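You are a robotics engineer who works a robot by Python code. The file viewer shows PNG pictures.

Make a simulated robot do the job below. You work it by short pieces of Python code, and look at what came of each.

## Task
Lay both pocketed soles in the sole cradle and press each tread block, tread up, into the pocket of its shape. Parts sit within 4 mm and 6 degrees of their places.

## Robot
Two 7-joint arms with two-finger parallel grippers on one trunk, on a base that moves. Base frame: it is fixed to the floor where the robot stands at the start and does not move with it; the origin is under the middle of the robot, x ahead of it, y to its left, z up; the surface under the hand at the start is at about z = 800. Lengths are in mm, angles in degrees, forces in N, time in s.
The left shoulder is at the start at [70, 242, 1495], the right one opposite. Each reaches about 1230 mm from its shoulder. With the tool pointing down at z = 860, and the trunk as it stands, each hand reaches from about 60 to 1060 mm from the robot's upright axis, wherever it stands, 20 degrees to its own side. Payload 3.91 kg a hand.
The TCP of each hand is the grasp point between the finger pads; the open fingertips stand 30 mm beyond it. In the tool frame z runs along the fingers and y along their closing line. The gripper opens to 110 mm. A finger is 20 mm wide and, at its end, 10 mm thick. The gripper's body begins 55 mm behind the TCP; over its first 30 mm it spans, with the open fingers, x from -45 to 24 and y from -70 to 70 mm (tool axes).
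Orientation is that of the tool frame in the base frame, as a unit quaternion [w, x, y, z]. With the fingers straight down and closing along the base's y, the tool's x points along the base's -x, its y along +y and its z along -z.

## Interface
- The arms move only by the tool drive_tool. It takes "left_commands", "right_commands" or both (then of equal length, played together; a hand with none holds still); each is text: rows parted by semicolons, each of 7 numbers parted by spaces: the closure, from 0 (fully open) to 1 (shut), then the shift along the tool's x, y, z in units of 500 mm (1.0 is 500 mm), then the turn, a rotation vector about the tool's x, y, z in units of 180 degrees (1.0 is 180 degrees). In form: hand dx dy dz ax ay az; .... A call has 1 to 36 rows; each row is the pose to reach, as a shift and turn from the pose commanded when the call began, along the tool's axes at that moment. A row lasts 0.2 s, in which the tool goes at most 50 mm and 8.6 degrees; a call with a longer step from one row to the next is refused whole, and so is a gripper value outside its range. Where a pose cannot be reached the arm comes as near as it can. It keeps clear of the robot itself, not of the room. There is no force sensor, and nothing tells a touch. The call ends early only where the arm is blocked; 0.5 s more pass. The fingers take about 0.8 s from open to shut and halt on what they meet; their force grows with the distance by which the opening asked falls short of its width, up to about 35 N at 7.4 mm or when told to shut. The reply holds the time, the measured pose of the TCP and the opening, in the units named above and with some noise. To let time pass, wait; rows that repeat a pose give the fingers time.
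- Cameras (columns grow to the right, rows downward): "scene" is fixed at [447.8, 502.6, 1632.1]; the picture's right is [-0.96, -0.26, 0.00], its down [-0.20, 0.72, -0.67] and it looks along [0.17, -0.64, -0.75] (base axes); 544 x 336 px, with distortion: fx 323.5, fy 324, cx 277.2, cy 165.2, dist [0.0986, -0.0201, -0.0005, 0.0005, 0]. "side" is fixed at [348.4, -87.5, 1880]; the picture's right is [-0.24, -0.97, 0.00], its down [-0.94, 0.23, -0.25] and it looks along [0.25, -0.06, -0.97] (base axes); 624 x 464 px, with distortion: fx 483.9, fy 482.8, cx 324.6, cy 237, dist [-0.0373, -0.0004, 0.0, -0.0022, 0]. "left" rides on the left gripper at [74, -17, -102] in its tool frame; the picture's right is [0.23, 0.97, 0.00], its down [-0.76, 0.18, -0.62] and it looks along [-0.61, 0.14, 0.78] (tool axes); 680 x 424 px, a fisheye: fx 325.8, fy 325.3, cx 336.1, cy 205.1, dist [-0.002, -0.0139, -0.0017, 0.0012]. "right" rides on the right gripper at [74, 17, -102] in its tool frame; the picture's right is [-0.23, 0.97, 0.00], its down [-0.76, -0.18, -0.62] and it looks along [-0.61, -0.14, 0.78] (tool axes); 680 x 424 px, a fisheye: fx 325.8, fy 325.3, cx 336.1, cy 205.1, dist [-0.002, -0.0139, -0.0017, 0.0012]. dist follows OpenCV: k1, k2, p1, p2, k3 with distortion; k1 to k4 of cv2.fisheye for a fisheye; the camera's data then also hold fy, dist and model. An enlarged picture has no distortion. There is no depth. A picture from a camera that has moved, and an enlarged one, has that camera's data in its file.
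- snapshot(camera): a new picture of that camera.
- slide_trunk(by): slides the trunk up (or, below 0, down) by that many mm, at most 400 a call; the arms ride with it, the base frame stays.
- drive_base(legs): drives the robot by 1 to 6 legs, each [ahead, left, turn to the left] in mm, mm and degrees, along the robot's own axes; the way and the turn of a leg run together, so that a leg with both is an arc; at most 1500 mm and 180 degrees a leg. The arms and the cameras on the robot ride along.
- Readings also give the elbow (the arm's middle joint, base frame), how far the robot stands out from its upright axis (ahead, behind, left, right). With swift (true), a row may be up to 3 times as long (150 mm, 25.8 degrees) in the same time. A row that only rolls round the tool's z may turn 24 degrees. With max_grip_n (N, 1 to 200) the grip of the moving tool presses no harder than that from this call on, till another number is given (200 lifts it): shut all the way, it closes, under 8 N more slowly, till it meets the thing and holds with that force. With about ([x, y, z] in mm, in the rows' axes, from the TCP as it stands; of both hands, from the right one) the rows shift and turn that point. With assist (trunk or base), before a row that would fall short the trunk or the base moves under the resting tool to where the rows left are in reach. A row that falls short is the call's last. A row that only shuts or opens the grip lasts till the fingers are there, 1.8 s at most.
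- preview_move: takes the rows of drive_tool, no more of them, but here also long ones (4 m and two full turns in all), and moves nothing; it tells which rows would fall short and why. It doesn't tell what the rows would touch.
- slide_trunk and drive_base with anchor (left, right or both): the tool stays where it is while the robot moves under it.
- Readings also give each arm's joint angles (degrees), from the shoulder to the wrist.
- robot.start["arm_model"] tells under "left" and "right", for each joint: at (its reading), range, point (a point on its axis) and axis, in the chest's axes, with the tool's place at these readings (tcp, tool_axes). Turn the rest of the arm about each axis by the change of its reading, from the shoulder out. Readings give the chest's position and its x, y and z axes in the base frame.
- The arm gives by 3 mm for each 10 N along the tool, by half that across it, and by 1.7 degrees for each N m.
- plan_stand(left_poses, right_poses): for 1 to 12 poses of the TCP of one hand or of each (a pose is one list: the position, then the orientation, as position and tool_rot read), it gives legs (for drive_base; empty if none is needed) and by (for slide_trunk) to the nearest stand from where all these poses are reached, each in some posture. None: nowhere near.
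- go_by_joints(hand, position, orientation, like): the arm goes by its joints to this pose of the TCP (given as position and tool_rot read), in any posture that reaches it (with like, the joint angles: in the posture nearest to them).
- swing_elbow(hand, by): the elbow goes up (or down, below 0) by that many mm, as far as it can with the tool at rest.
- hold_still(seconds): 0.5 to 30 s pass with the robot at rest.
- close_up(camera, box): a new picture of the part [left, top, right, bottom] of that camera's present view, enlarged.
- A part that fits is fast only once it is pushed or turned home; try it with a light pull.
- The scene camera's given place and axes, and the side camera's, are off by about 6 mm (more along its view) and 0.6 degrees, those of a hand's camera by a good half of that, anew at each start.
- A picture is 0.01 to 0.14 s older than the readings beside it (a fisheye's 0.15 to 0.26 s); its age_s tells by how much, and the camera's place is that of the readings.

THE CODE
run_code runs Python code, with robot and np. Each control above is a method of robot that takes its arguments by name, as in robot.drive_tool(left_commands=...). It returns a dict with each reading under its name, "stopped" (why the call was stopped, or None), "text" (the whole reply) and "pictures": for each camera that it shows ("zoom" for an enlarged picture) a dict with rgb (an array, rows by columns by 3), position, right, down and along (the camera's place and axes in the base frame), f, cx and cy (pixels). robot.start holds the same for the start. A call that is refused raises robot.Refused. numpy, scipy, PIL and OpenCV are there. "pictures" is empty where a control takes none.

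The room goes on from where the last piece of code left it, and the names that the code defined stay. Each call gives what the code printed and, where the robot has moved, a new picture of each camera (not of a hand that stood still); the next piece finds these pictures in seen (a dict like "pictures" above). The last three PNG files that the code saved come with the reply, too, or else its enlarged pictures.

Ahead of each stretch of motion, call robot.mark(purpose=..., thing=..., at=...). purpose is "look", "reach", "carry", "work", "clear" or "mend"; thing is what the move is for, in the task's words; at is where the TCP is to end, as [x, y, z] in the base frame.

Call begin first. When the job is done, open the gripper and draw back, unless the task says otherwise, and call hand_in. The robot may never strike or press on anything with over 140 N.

Request:
begin()

```text
The code runs in /workdir/runs/start0.
t: 0.0
left_position: [833.5, 153.9, 1119.7]
left_tool_rot: [-0.001, 0.0, 1.0, 0.001]
left_opening: 110.1
left_joint angles: [62.6, 35.2, -69.5, 91.7, 67.7, -93.9, 51.6]
left_elbow: [486.9, 526.4, 1294.8]
right_position: [704.9, -546.2, 1098.0]
right_tool_rot: [-0.001, 0.0, 1.0, 0.0]
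right_opening: 109.9
right_joint angles: [18.1, 44.3, -5.6, 100.7, 47.8, -111.1, 12.3]
right_elbow: [228.4, -618.7, 1133.9]
trunk travel left (down, up): [-940.0, 0.0]
robot x, y, heading: [-2.3, 1.8, -0.0]
stands out: [893.0, 270.0, 619.0, 711.0]
chest position: [14.8, -3.3, 1493.6]
chest axes: [[1.0, 0.0, -0.0092], [0.0, 1.0, 0.0017], [0.0092, -0.0017, 1.0]]
at 0 s; pictures: scene, right, left, side
```

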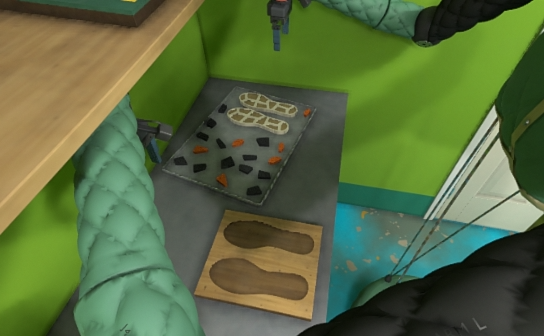

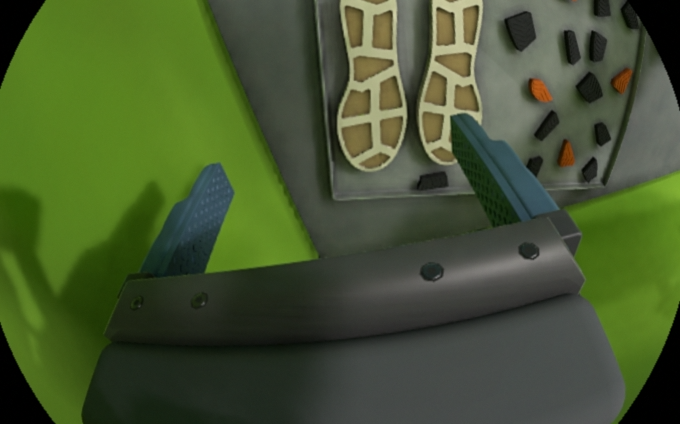

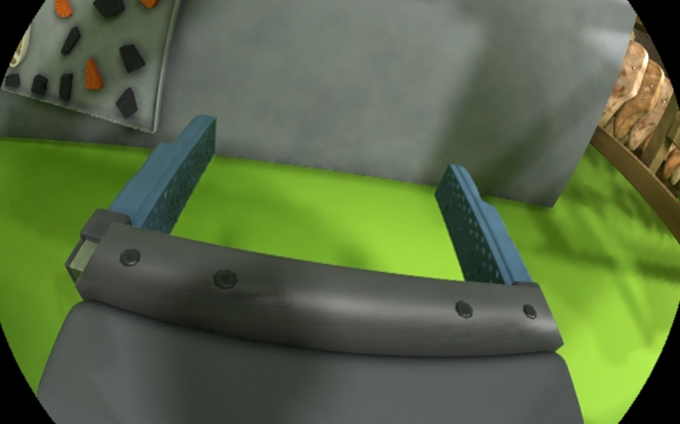

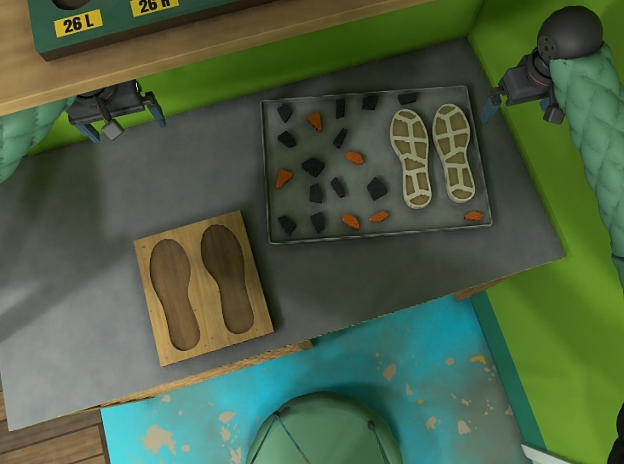

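```python
import json, os
from PIL import Image
print(robot.start.keys())
print({k:(v if k!='rgb' else v.shape) for k,v in robot.start['pictures']['side'].items()})
print(robot.start['arm_model'])
r=robot.close_up(camera='side', box=[250,70,510,260])
z=r['pictures']['zoom']
print({k:(v if k!='rgb' else v.shape) for k,v in z.items()})
print(r['text'])
r=robot.close_up(camera='side', box=[115,195,295,375])
r=robot.close_up(camera='scene', box=[150,70,330,215])
```

```text
dict_keys(['stopped', 'text', 't', 'left_position', 'left_tool_rot', 'left_opening', 'left_joint angles', 'left_elbow', 'right_position', 'right_tool_rot', 'right_opening', 'right_joint angles', 'right_elbow', 'trunk travel left (down, up)', 'robot x, y, heading', 'stands out', 'chest position', 'chest axes', 'pictures', 'arm_model'])
{'position': array([ 348.4,  -87.5, 1880. ]), 'right': array([-0.2409, -0.9706,  0.    ]), 'down': array([-0.939 ,  0.2331, -0.253 ]), 'along': array([ 0.2455, -0.0609, -0.9675]), 'f': 483.9, 'cx': 324.6, 'cy': 237.0, 'fy': 482.8, 'dist': array([-0.0373, -0.0004,  0.    , -0.0022,  0.    ]), 'model': 'radial', 'age_s': 0.082, 'rgb': (464, 624, 3)}
{'left': {'at': [62.61, 35.23, -69.51, 91.68, 67.65, -93.89, 51.6], 'range': [[-66.0, 170.0], [-23.0, 147.0], [-147.0, 147.0], [2.0, 144.0], [-164.0, 164.0], [-115.0, 115.0], [-172.0, 172.0]], 'point': [[56.3, 158.5, 1.0], [56.3, 245.1, 0.9], [174.5, 338.6, -59.2], [474.1, 528.3, -196.7], [600.7, 424.0, -197.5], [810.7, 158.7, -170.3], [811.6, 158.6, -225.3]], 'axis': [[0.0, -1.0, 0.0017], [0.4519, 0.0015, 0.8921], [-0.7287, -0.5763, 0.3701], [-0.2431, -0.2875, -0.9264], [-0.6186, 0.7816, -0.0803], [-0.7835, -0.6213, -0.012], [-0.0172, 0.0023, 0.9999]], 'slides': [False, False, False, False, False, False, False], 'tcp': [813.9, 158.3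, -360.3], 'tool_axes': [[-0.9999, -0.0001, -0.0172], [-0.0001, 1.0, -0.0023], [0.0172, -0.0023, -0.9999]]}, 'right': {'at': [18.14, 44.29, -5.61, 100.75, 47.8, -111.14, 12.28], 'range': [[-66.0, 170.0], [-23.0, 147.0], [-147.0, 147.0], [2.0, 144.0], [-164.0, 164.0], [-115.0, 115.0], [-172.0, 172.0]], 'point': [[56.3, -153.3, 1.5], [56.3, -239.9, 1.7], [93.5, -353.4, -108.1], [216.0, -615.6, -355.0], [375.6, -608.7, -317.9], [682.9, -540.9, -190.5], [683.8, -541.1, -245.5]], 'axis': [[0.0, -1.0, 0.0017], [-0.9474, -0.0005, -0.32], [0.2291, -0.6995, -0.6769], [-0.1297, -0.7112, 0.6909], [0.9051, 0.1997, 0.3754], [0.2129, -0.9771, 0.0064], [0.0169, -0.0029, -0.9999]], 'slides': [False, False, False, False, False, False, False], 'tcp': [686.1, -541.5, -380.5], 'tool_axes': [[-0.9999, -0.0002, -0.0169], [-0.0001, 1.0, -0.0029], [0.0169, -0.0029, -0.9999]]}}
{'position': array([ 348.4,  -87.5, 1880. ]), 'right': array([-0.2409, -0.9706,  0.    ]), 'down': array([-0.939 ,  0.2331, -0.253 ]), 'along': array([ 0.2455, -0.0609, -0.9675]), 'f': 1149.3, 'cx': 177.5, 'cy': 402.7, 'age_s': 0.082, 'rgb': (458, 624, 3)}
2.38 times; it has an f, cx and cy of its own
at 0 s; pictures: 002_zoom.png, 003_zoom.png, 004_zoom.png
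```

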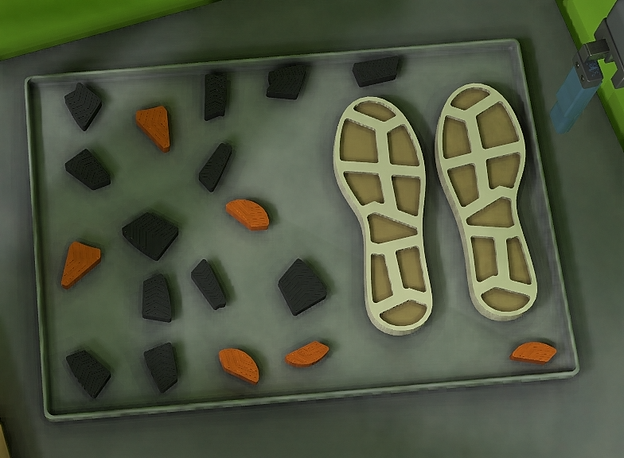

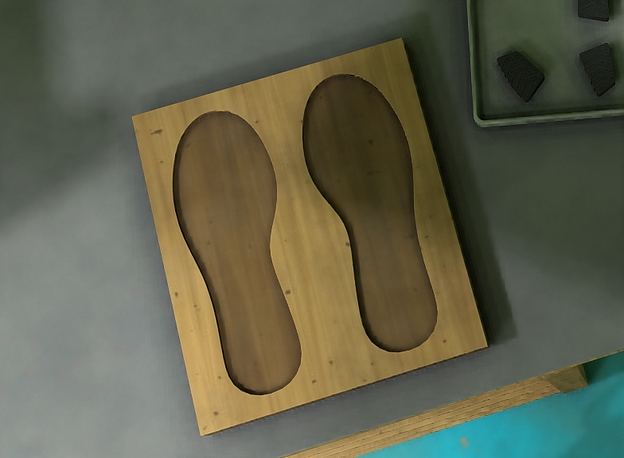

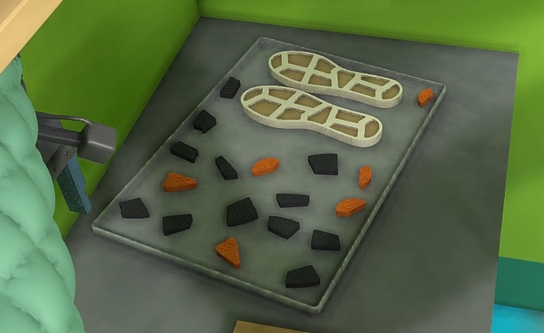

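```python
import cv2
def zoom(cam, box):
    return robot.close_up(camera=cam, box=[int(b) for b in box])['pictures']['zoom']
def save(img, name):
    Image.fromarray(np.clip(img,0,255).astype(np.uint8)).save(name)
def proj(p, P):
    P=np.asarray(P,float); d=P-p['position']
    x=d@p['right']; y=d@p['down']; z=d@p['along']
    fy=p.get('fy',p['f'])
    a=x/z; b=y/z
    if 'dist' in p and p.get('model')=='radial':
        k1,k2,p1,p2,k3=p['dist']; r2=a*a+b*b
        s=1+k1*r2+k2*r2*r2+k3*r2**3
        a,b=a*s+2*p1*a*b+p2*(r2+2*a*a), b*s+p1*(r2+2*b*b)+2*p2*a*b
    elif 'dist' in p:
        r=np.sqrt(x*x+y*y)+1e-12; th=np.arctan2(r,z); k=p['dist']
        td=th*(1+k[0]*th**2+k[1]*th**4+k[2]*th**6+k[3]*th**8)
        a=x/r*td; b=y/r*td
    return np.stack([p['f']*a+p['cx'], fy*b+p['cy']],-1)
def ray(p, uv):
    uv=np.asarray(uv,float); sh=uv.shape
    u=uv.reshape(-1,2)
    fy=p.get('fy',p['f'])
    K=np.array([[p['f'],0,p['cx']],[0,fy,p['cy']],[0,0,1]])
    if 'dist' in p and p.get('model')=='radial':
        n=cv2.undistortPoints(u.reshape(-1,1,2),K,np.array(p['dist'])).reshape(-1,2)
    elif 'dist' in p:
        n=cv2.fisheye.undistortPoints(u.reshape(-1,1,2),K,np.array(p['dist'])).reshape(-1,2)
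    else:
        n=np.stack([(u[:,0]-p['cx'])/p['f'],(u[:,1]-p['cy'])/fy],-1)
    d=n[:,:1]*p['right']+n[:,1:]*p['down']+p['along']
    d/=np.linalg.norm(d,axis=1,keepdims=True)
    return d.reshape(sh[:-1]+(3,))
def hit(p, uv, z):
    d=ray(p,uv); t=(z-p['position'][2])/d[...,2]
    return p['position']+d*t[...,None]
def tri(obs):
    A=np.zeros((3,3)); b=np.zeros(3)
    for p,uv in obs:
        d=ray(p,uv); M=np.eye(3)-np.outer(d,d); A+=M; b+=M@p['position']
    X=np.linalg.solve(A,b)
    res=[np.linalg.norm(np.cross(X-p['position'],ray(p,uv))) for p,uv in obs]
    return X,res
a=zoom('side',[260,85,364,162]); print(a['f'],a['rgb'].shape)
b=zoom('side',[260,160,364,237])
c=zoom('side',[380,95,484,172])
```

```text
2852.3 (458, 624, 3)
at 0 s; pictures: 005_zoom.png, 006_zoom.png, 007_zoom.png
```

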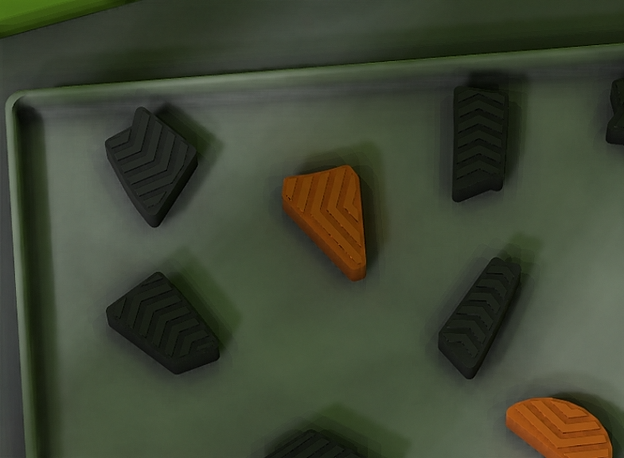

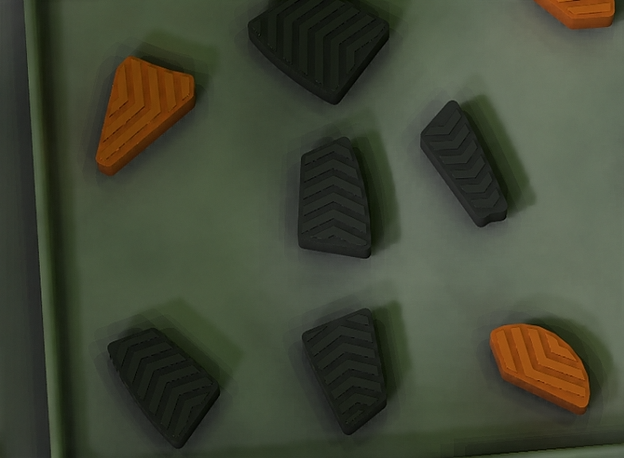

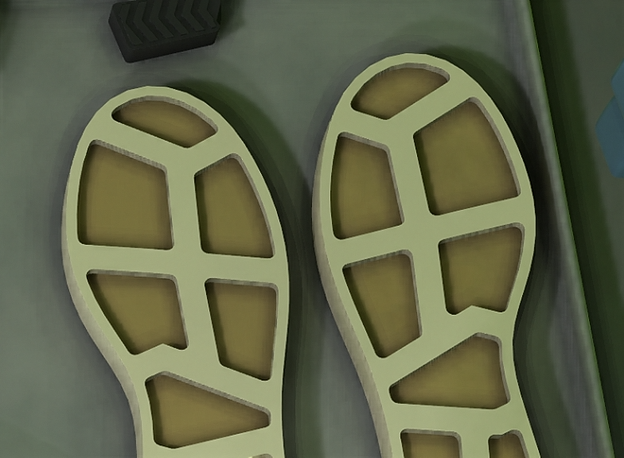

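```python
def zoom_tiles(cam, box, avg=1):
    W,H={'side':(624,464),'scene':(544,336),'left':(680,424),'right':(680,424)}[cam]
    w,h=int(np.ceil(W/6)),int(np.ceil(H/6))
    nx=int(np.ceil((box[2]-box[0]-10)/(w-10))); ny=int(np.ceil((box[3]-box[1]-10)/(h-10)))
    T=[]
    for i in range(nx):
        for j in range(ny):
            x=box[0]+ (0 if nx==1 else i*(box[2]-box[0]-w)/(nx-1)); y=box[1]+(0 if ny==1 else j*(box[3]-box[1]-h)/(ny-1))
            x=int(round(x)); y=int(round(y))
            T.append(zoom(cam,[x,y,x+w,y+h]))
    return T
def ortho(pics, xr, yr, z, res=0.5):
    # image: up = +x, left = +y
    xs=np.arange(xr[1],xr[0],-res); ys=np.arange(yr[1],yr[0],-res)
    X,Y=np.meshgrid(xs,ys,indexing='ij'); P=np.stack([X,Y,np.full_like(X,z)],-1)
    acc=np.zeros(X.shape+(3,)); w=np.zeros(X.shape)
    for p in pics:
        uv=proj(p,P).astype(np.float32); H,W=p['rgb'].shape[:2]
        ww=np.clip(np.minimum(np.minimum(uv[...,0],W-1-uv[...,0]),np.minimum(uv[...,1],H-1-uv[...,1]))-1,0,30)
        ww*= ((P-p['position'])@p['along']>0)
        if ww.max()<=0: continue
        im=cv2.remap(p['rgb'],uv[...,0],uv[...,1],cv2.INTER_LINEAR).astype(float)
        acc+=im*ww[...,None]; w+=ww
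    return acc/np.maximum(w,1e-6)[...,None]
T_side=zoom_tiles('side',[250,75,505,255]); T_crad=zoom_tiles('side',[125,200,285,375])
T_scene=zoom_tiles('scene',[155,80,325,212]); T_scrad=zoom_tiles('scene',[185,200,330,330])
S=robot.start['pictures']
print(hit(S['side'],[[262,100],[467,86],[492,224],[270,243],[134,240],[240,210],[273,331],[162,366]],815))
print(hit(S['scene'],[[162,168],[236,87],[317,107],[260,205],[194,295],[225,210],[322,225],[311,319]],815))
```

```text
[[ 995.35913403  -89.29389025  815.        ]
 [ 912.3396406  -594.7921734   815.        ]
 [ 555.74257327 -536.83159753  815.        ]
 [ 634.77720966  -31.01181229  815.        ]
 [ 716.37760159  268.67469513  815.        ]
 [ 728.39639174   19.47339815  815.        ]
 [ 440.69964107    4.75481671  815.        ]
 [ 425.04592972  251.14922137  815.        ]]
[[1005.1464126   -89.09515797  815.        ]
 [ 926.53078821 -587.34459305  815.        ]
 [ 566.98835951 -544.83256251  815.        ]
 [ 647.08308355  -31.13312274  815.        ]
 [ 724.48224312  264.32046451  815.        ]
 [ 743.13578718   13.38212178  815.        ]
 [ 453.20272969  -11.92317134  815.        ]
 [ 436.17938141  243.41946631  815.        ]]
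at 0 s; pictures: 032_zoom.png, 033_zoom.png, 034_zoom.png
```

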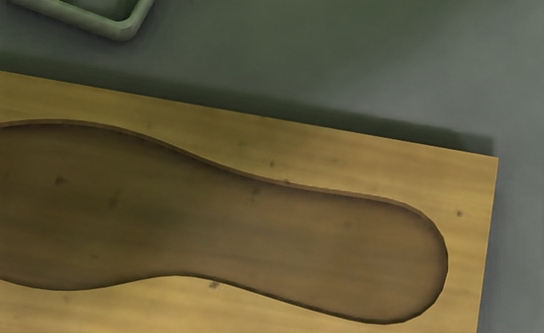

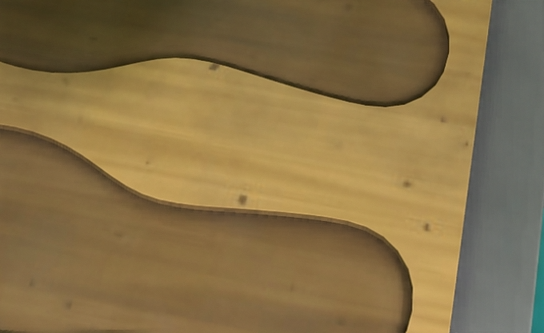

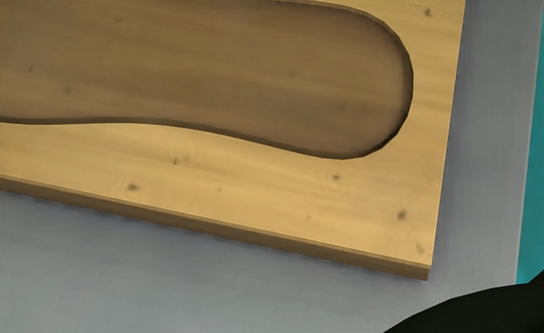

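```python
o=ortho(T_side,(540,1010),(-610,-10),815,0.4)
save((o/255)**0.7*255,'o_tray.png')
o2=ortho(T_scene,(540,1010),(-610,-10),815,0.4)
save((o2/255)**0.7*255,'o_tray2.png')
o3=ortho(T_crad,(400,760),(-20,290),820,0.4)
o4=ortho(T_scrad,(400,760),(-20,290),820,0.4)
save(np.hstack([o3,o4]),'o_crad.png')
```

```text
at 0 s; pictures: o_tray.png, o_tray2.png, o_crad.png
```

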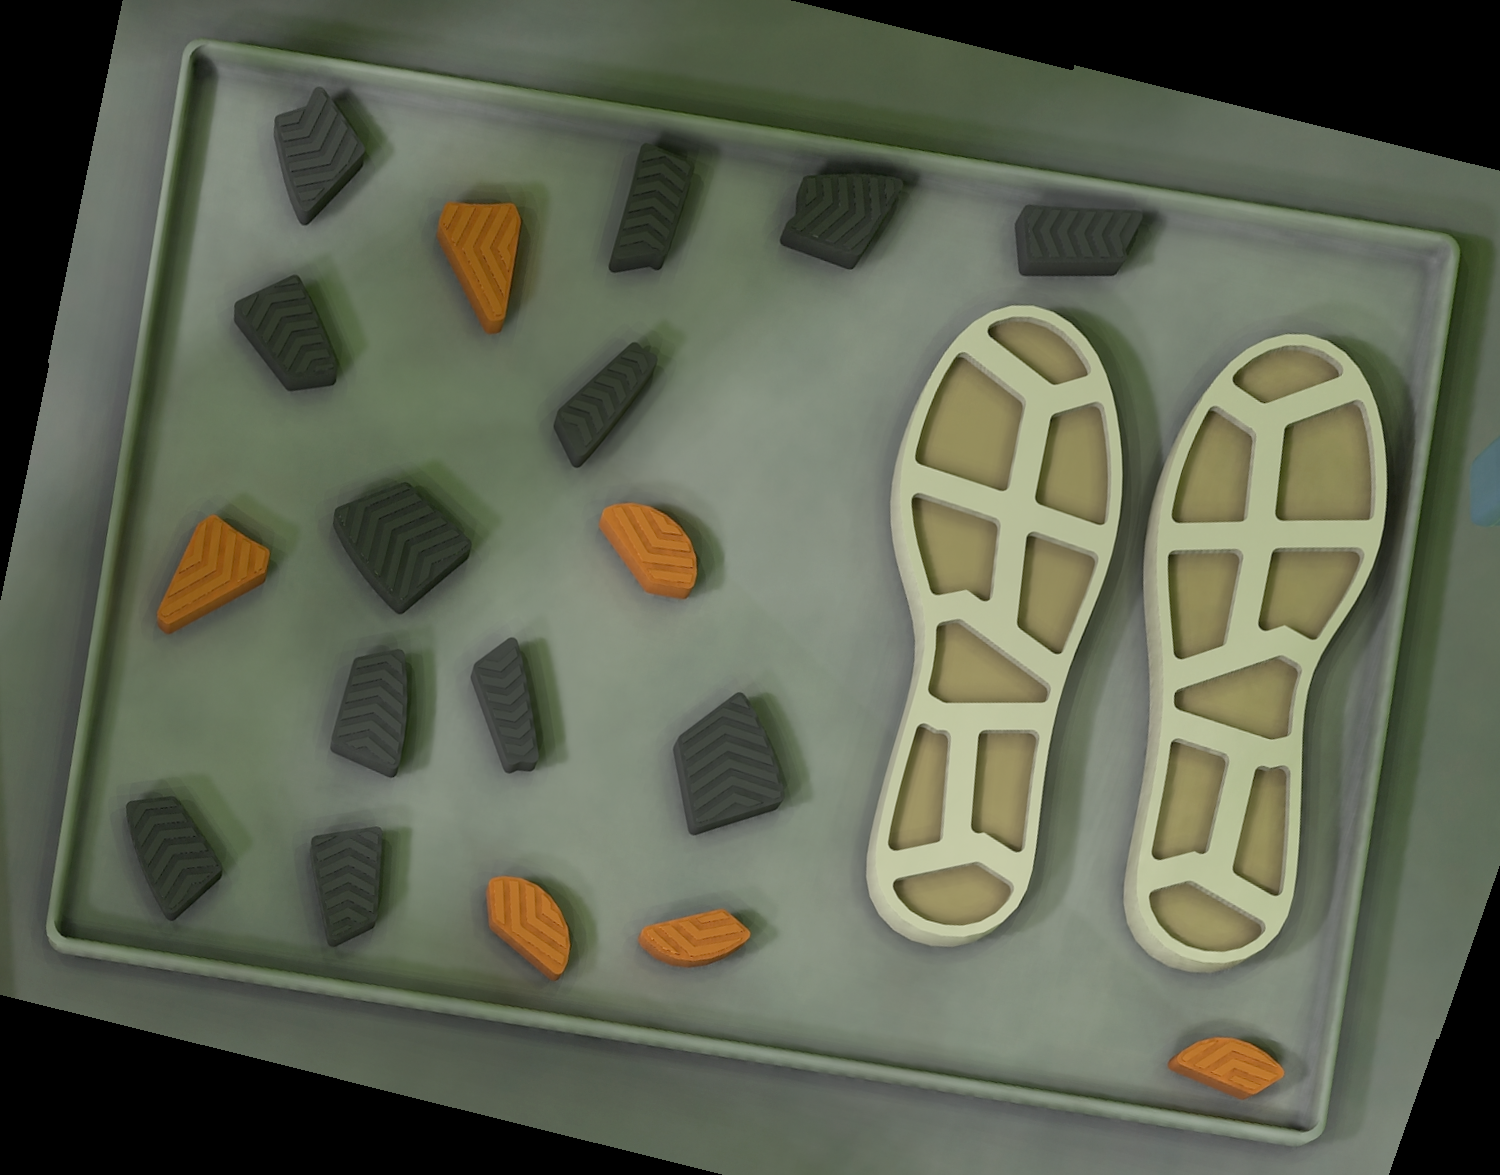

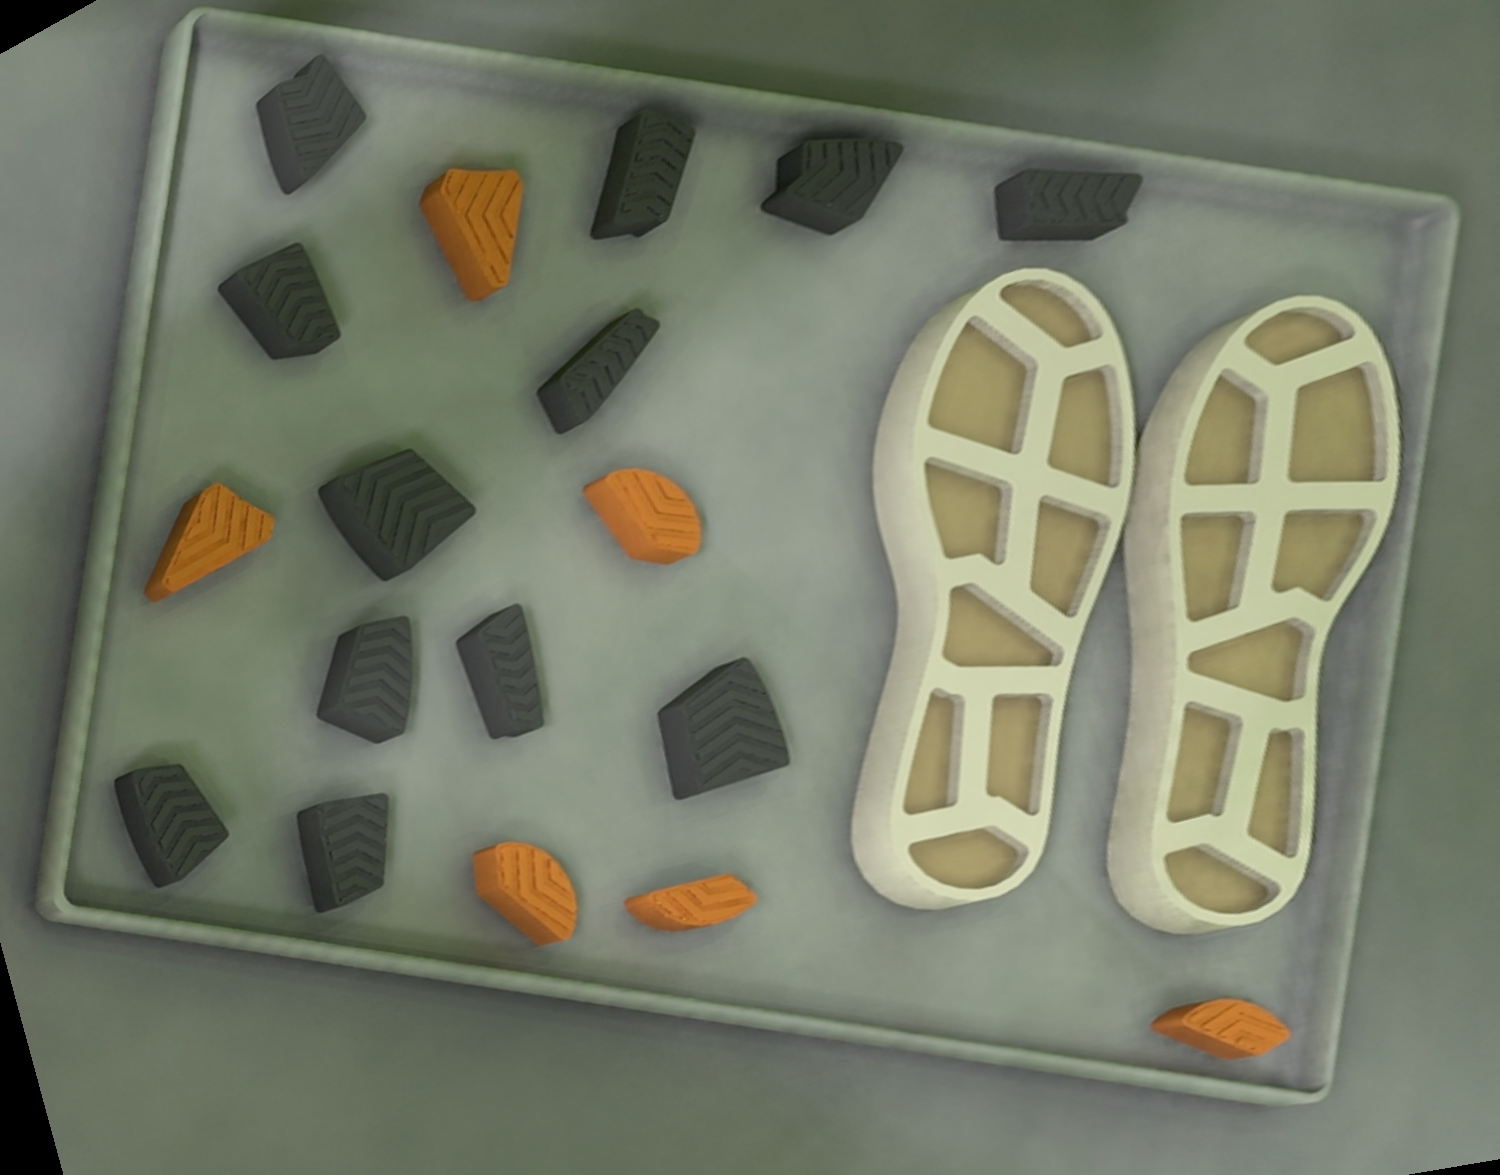

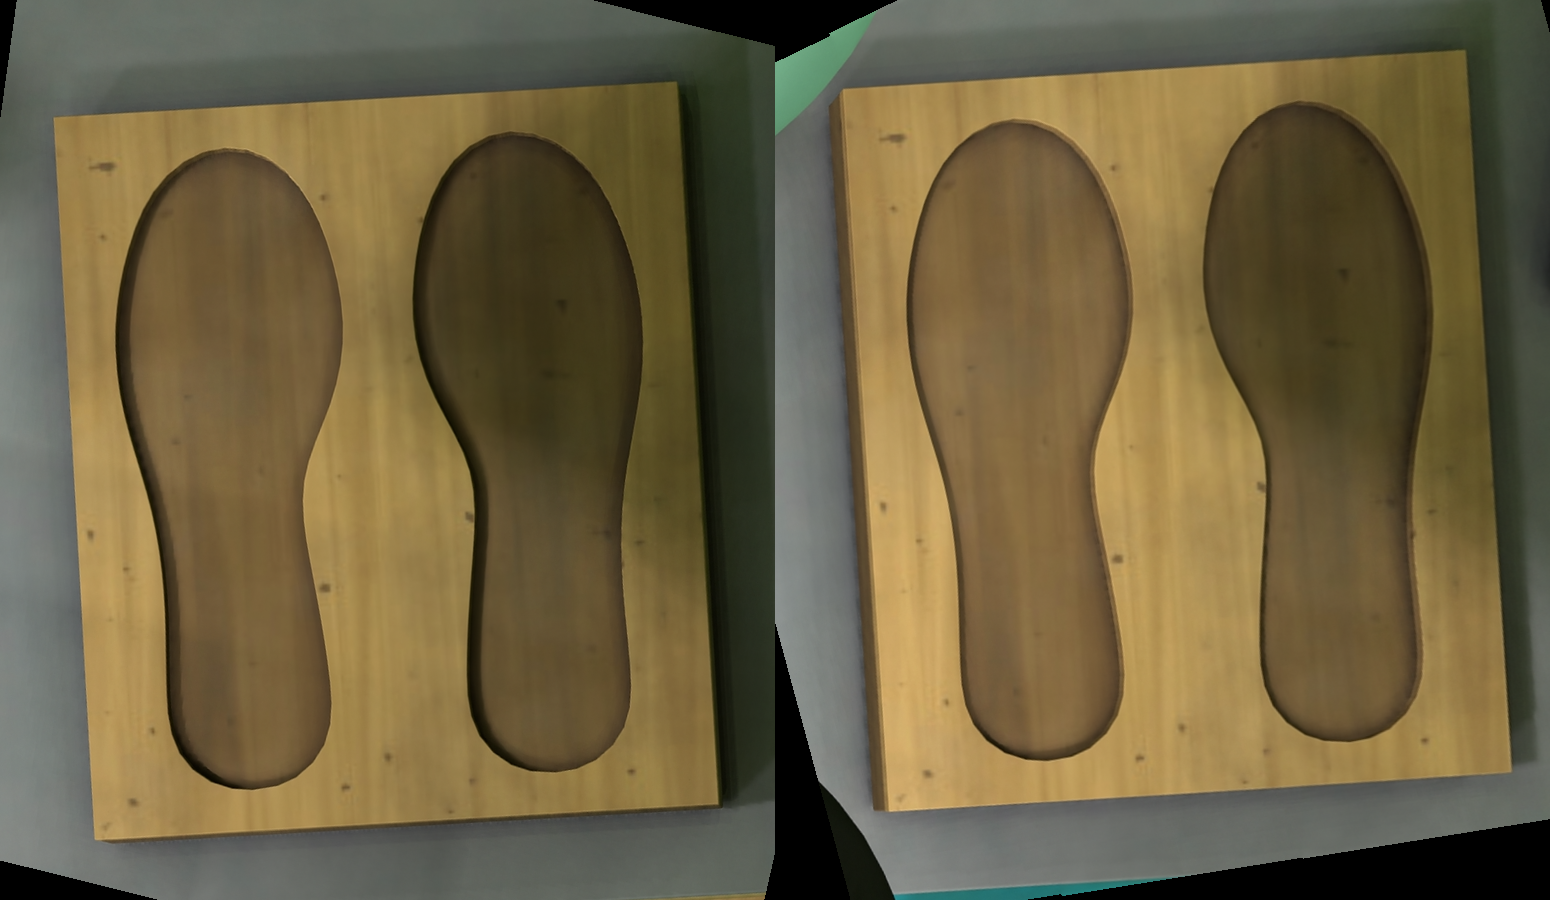

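```python
T_r0=zoom_tiles('right',[305,0,680,210]); T_l0=zoom_tiles('left',[0,0,200,145])
print(len(T_r0),len(T_l0),{k:(v if k!='rgb' else v.shape) for k,v in T_r0[0].items()})
o=ortho(T_r0,(540,1010),(-610,-10),815,0.4)
save((o/255)**0.7*255,'o_r.png')
o=ortho(T_l0,(540,1010),(-610,-10),815,0.4)
save((o/255)**0.7*255,'o_l.png')
print({k:(v if k!='rgb' else v.shape) for k,v in S['right'].items()})
```

```text
16 6 {'position': array([ 633.1, -528.6, 1201.2]), 'right': array([2.268e-01, 9.739e-01, 6.000e-04]), 'down': array([ 0.7628, -0.1781,  0.6215]), 'along': array([ 0.6054, -0.1405, -0.7834]), 'f': 1636.6, 'cx': 181.9, 'cy': 1315.6, 'age_s': 0.179, 'rgb': (680, 680, 3)}
{'position': array([ 633.1, -528.6, 1201.2]), 'right': array([2.268e-01, 9.739e-01, 6.000e-04]), 'down': array([ 0.7628, -0.1781,  0.6215]), 'along': array([ 0.6054, -0.1405, -0.7834]), 'f': 325.8, 'cx': 336.1, 'cy': 205.1, 'fy': 325.3, 'dist': array([-0.002 , -0.0139, -0.0017,  0.0012]), 'model': 'fisheye', 'age_s': 0.179, 'rgb': (424, 680, 3)}
at 0 s; pictures: o_r.png, o_l.png
```

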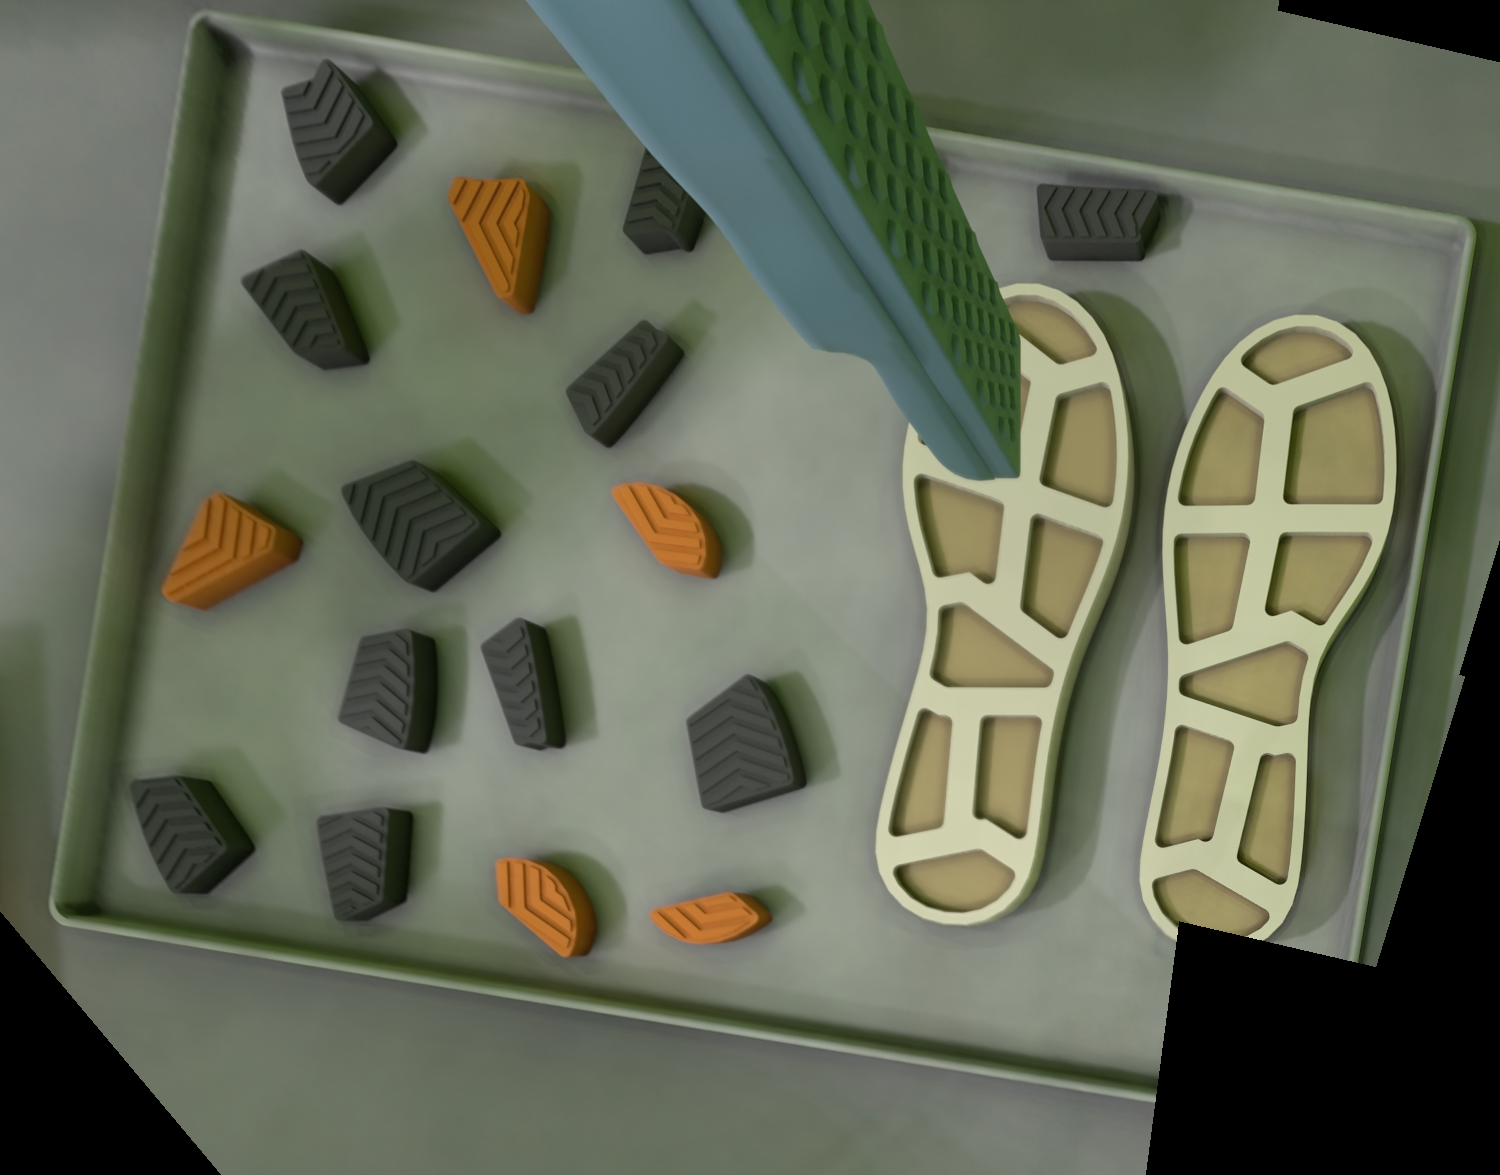

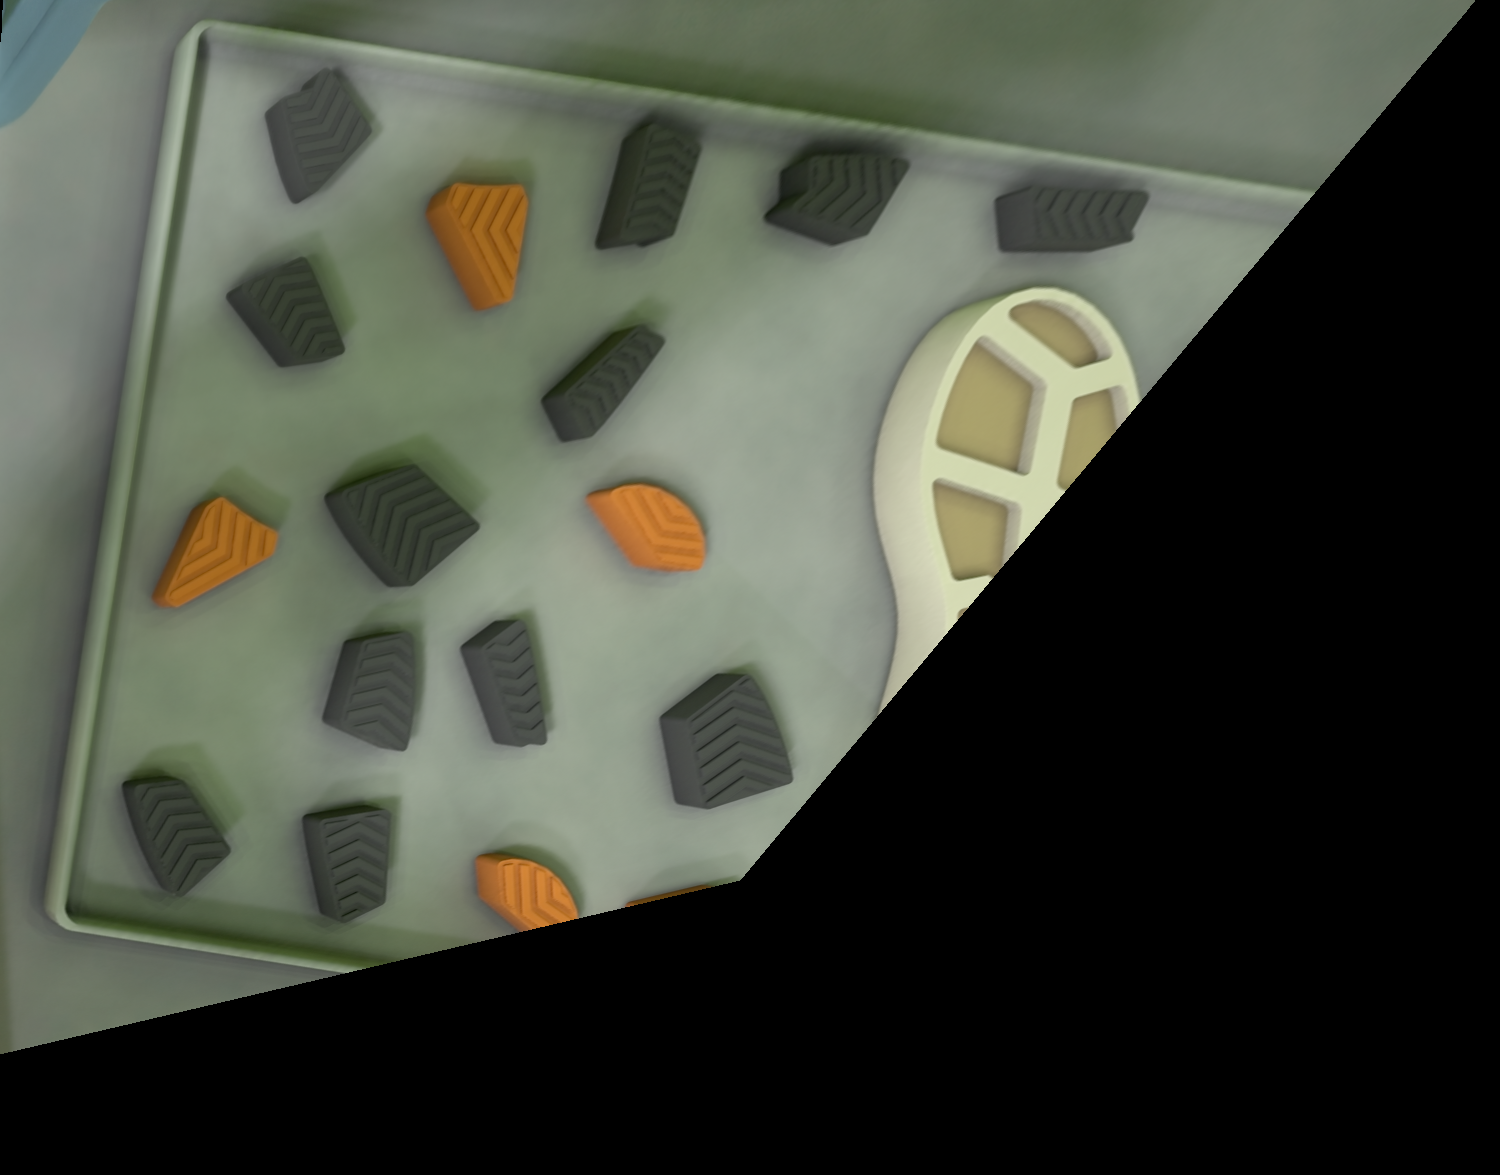

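```python
for i in range(4):
    r=robot.snapshot(camera='right'); p=r['pictures']['right']; print(p['position'],p['right'],p['down'],p['along'], r.get('right_position'), r['text'][:200])
print(list(r.keys()))
z1=zoom('side',[470,55,574,132]); z2=zoom('side',[66,70,170,147]); z3=zoom('scene',[245,0,336,56]); z4=zoom('scene',[110,112,201,168])
save(np.hstack([z1['rgb'],z2['rgb']]),'f1.png'); save(np.hstack([z3['rgb'],z4['rgb']]),'f2.png')
z5=zoom('right',[130,150,260,290]); z6=zoom('right',[440,100,580,240])
print(z5['rgb'].shape,z6['rgb'].shape)
h=min(z5['rgb'].shape[0],z6['rgb'].shape[0])
save(np.hstack([z5['rgb'][:h],z6['rgb'][:h]]),'f3.png')
```

```text
[ 633.1 -528.6 1201.2] [2.268e-01 9.739e-01 6.000e-04] [ 0.7628 -0.1781  0.6215] [ 0.6054 -0.1405 -0.7834] None taken
[ 633.1 -528.6 1201.2] [2.268e-01 9.739e-01 6.000e-04] [ 0.7628 -0.1781  0.6215] [ 0.6054 -0.1405 -0.7834] None taken
[ 633.1 -528.6 1201.2] [2.268e-01 9.739e-01 6.000e-04] [ 0.7628 -0.1781  0.6215] [ 0.6054 -0.1405 -0.7834] None taken
[ 633.1 -528.6 1201.2] [2.268e-01 9.739e-01 6.000e-04] [ 0.7628 -0.1781  0.6215] [ 0.6054 -0.1405 -0.7834] None taken
['stopped', 'text', 'taken', 'pictures']
(680, 680, 3) (680, 680, 3)
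at 0 s; pictures: f1.png, f2.png, f3.png
```

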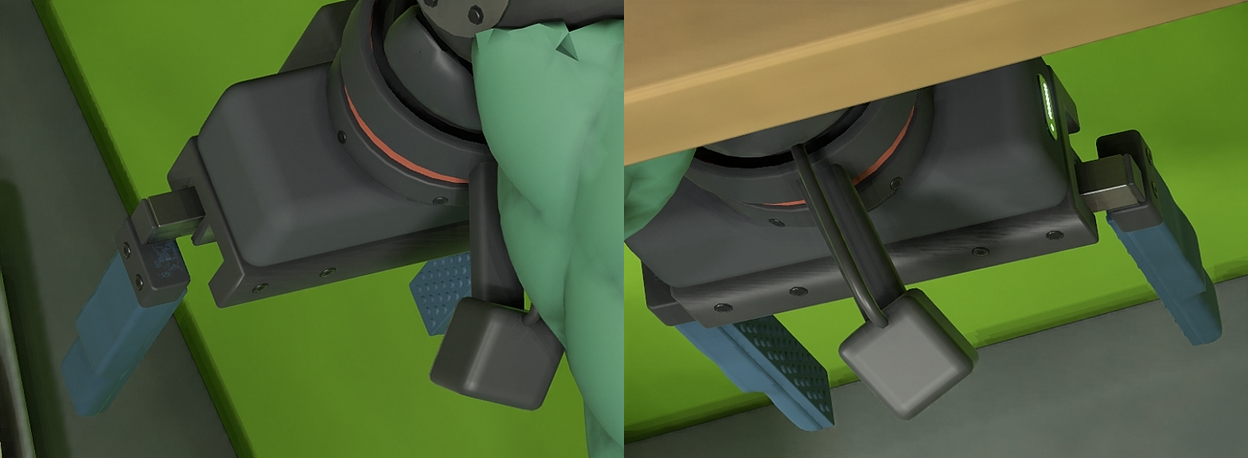

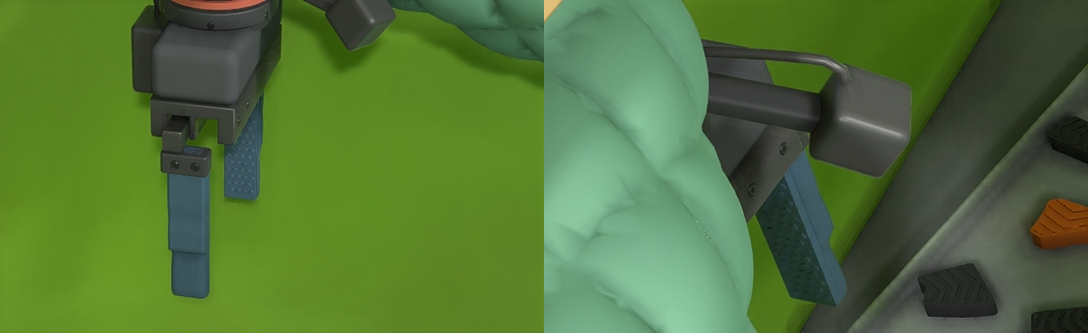

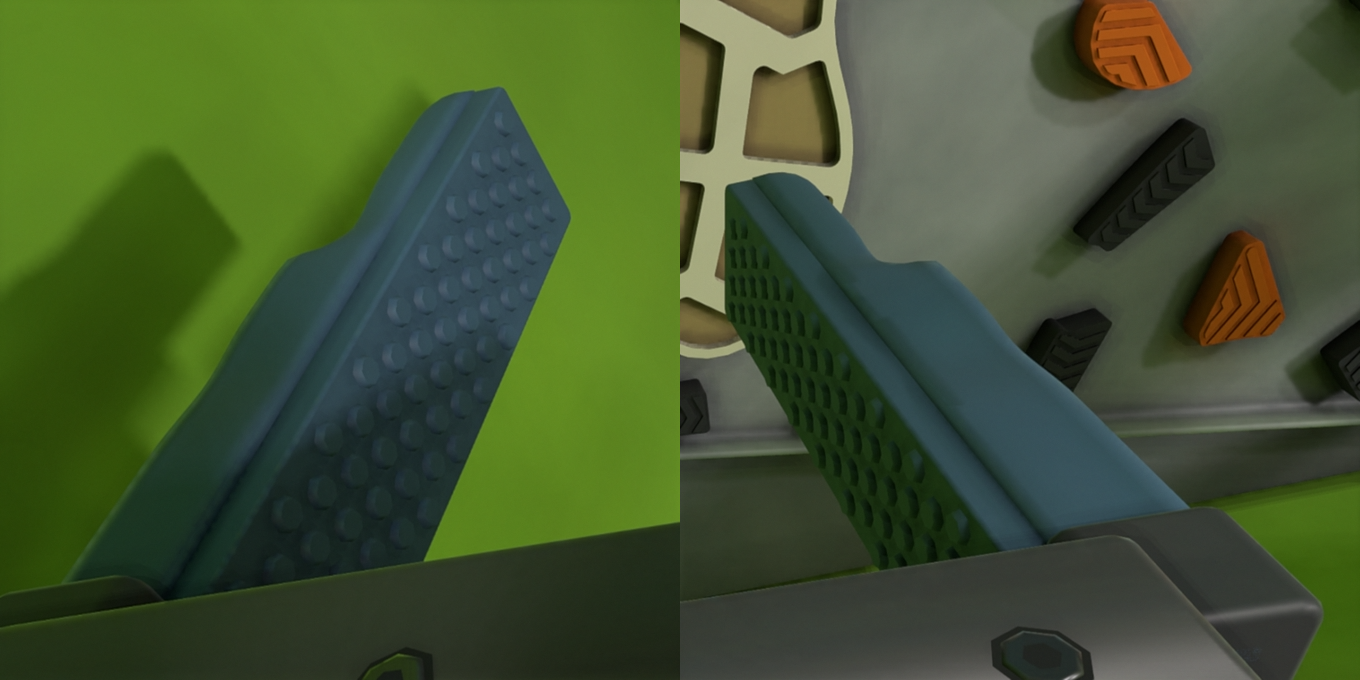

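```python
from scipy.spatial.transform import Rotation as Rot
from scipy.optimize import least_squares
def q2R(q): return Rot.from_quat([q[1],q[2],q[3],q[0]]).as_matrix()
def R2q(R):
    q=Rot.from_matrix(R).as_quat(); return [float(q[3]),float(q[0]),float(q[1]),float(q[2])]
st=robot.start
for h in ['left','right']:
    R=q2R(st[h+'_tool_rot']); t=np.array(st[h+'_position']); p=S[h]
    print(h, R.T@(p['position']-t), R.T@p['right'],R.T@p['down'],R.T@p['along'])
R=q2R(st['right_tool_rot']); t=np.array(st['right_position'])
for z,sy in [(z5,-1),(z6,1)]:
    print(proj(z,t+np.array([[10,55*sy,30],[-10,55*sy,30]])@R.T))
print(proj(z3,t+np.array([[10,65,30],[-10,65,30],[10,-55,30],[-10,-55,30]])@R.T))
print(proj(z1,t+np.array([[10,65,30],[-10,65,30],[10,-55,30],[-10,-55,30]])@R.T))
z7=zoom('left',[160,100,260,200]); z8=zoom('left',[420,150,520,250])
R=q2R(st['left_tool_rot']); t=np.array(st['left_position'])
for z,sy in [(z7,-1),(z8,1)]:
    print(proj(z,t+np.array([[10,55*sy,30],[-10,55*sy,30]])@R.T))
h=min(z7['rgb'].shape[0],z8['rgb'].shape[0])
print(z7['rgb'].shape,z8['rgb'].shape)
save(np.hstack([z7['rgb'][:h],z8['rgb'][:h]]),'f3.png')
```

```text
left [ 72.999088   -16.800912   -99.48800182] [2.27901197e-01 9.73701197e-01 6.03202394e-04] [-0.76085363  0.17854637 -0.62376711] [-0.60756407  0.14163593  0.78157127]
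right [  72.00625619   17.6        -103.05619374] [-0.22679835  0.9739     -0.0010536 ] [-0.76155548 -0.1781     -0.62302436] [-0.60696559 -0.1405      0.78218763]
[[502.64640837  70.37456954]
 [574.90793793 206.15133004]]
[[ 38.67816236 169.23820008]
 [ 39.07603222 301.70061859]]
[[227.68306228 299.12655196]
 [193.16137431 294.38007852]
 [277.96089091 199.55420771]
 [245.55131311 195.41677972]]
[[ 88.39979836 409.13333366]
 [ 68.43277498 354.82182089]
 [439.38744581 328.35794556]
 [417.66603429 274.92487934]]
[[425.64903031 165.30545084]
 [426.92800577 389.59466677]]
[[194.02778674 132.22348595]
 [ 93.35833162 319.05080908]]
(680, 680, 3) (680, 680, 3)
at 0 s; pictures: f3.png
```

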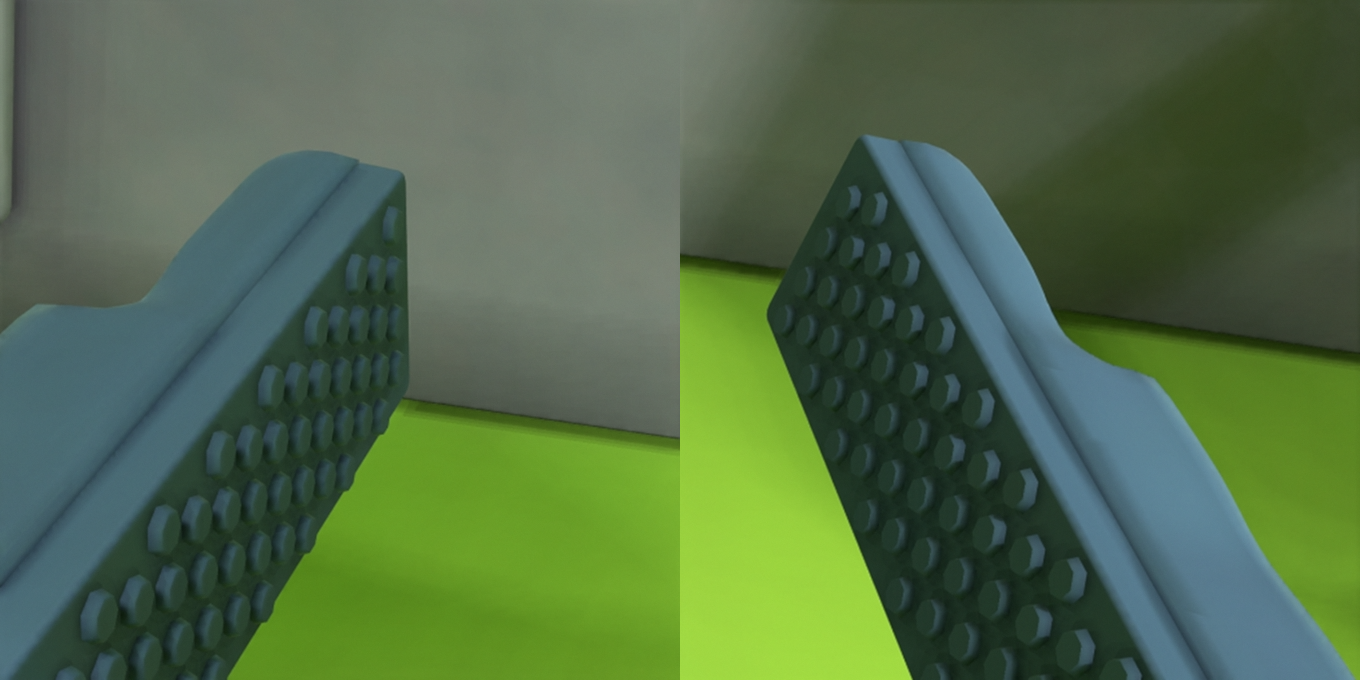

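```python
import time
def opix(cr, xr, yr, z, res): # (col,row)-> world
    cr=np.asarray(cr,float)
    return np.stack([xr[1]-res*cr[...,1], yr[1]-res*cr[...,0], np.full(cr.shape[:-1],float(z))],-1)
O={'side':ortho(T_side,(540,1010),(-610,-10),815,0.4),'scene':ortho(T_scene,(540,1010),(-610,-10),815,0.4),'right':ortho(T_r0,(540,1010),(-610,-10),815,0.4),'left':ortho(T_l0,(540,1010),(-610,-10),815,0.4)}
for k in ['side','scene','right']:
    im=O[k]
    print(k,[im[r,c].round() for r,c in ([(540,1200),(480,1310),(600,1148),(525,1320)] if k=='side' else [(498,1200),(440,1330),(560,1150),(485,1330),(440,1380)] if k=='scene' else [(520,1200),(440,1330),(535,1330)])])
im=np.hstack([O['side'][300:980,860:1410],O['scene'][260:940,850:1410],O['right'][270:950,860:1410]])
save(im,'a.png')
hsv=cv2.cvtColor(im.astype(np.uint8),cv2.COLOR_RGB2LAB).astype(float)
save(np.vstack([(hsv[...,1]-105)*8,(hsv[...,2]-128)*6]),'b.png')
```

```text
side [array([156., 164., 119.]), array([106., 101.,  53.]), array([116., 114.,  92.]), array([152., 162., 115.])]
scene [array([174., 181., 134.]), array([121., 114.,  63.]), array([137., 135., 108.]), array([171., 180., 132.]), array([135., 130., 106.])]
right [array([167., 171., 127.]), array([113., 106.,  58.]), array([100.,  94.,  70.])]
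at 0 s; pictures: a.png, b.png
```

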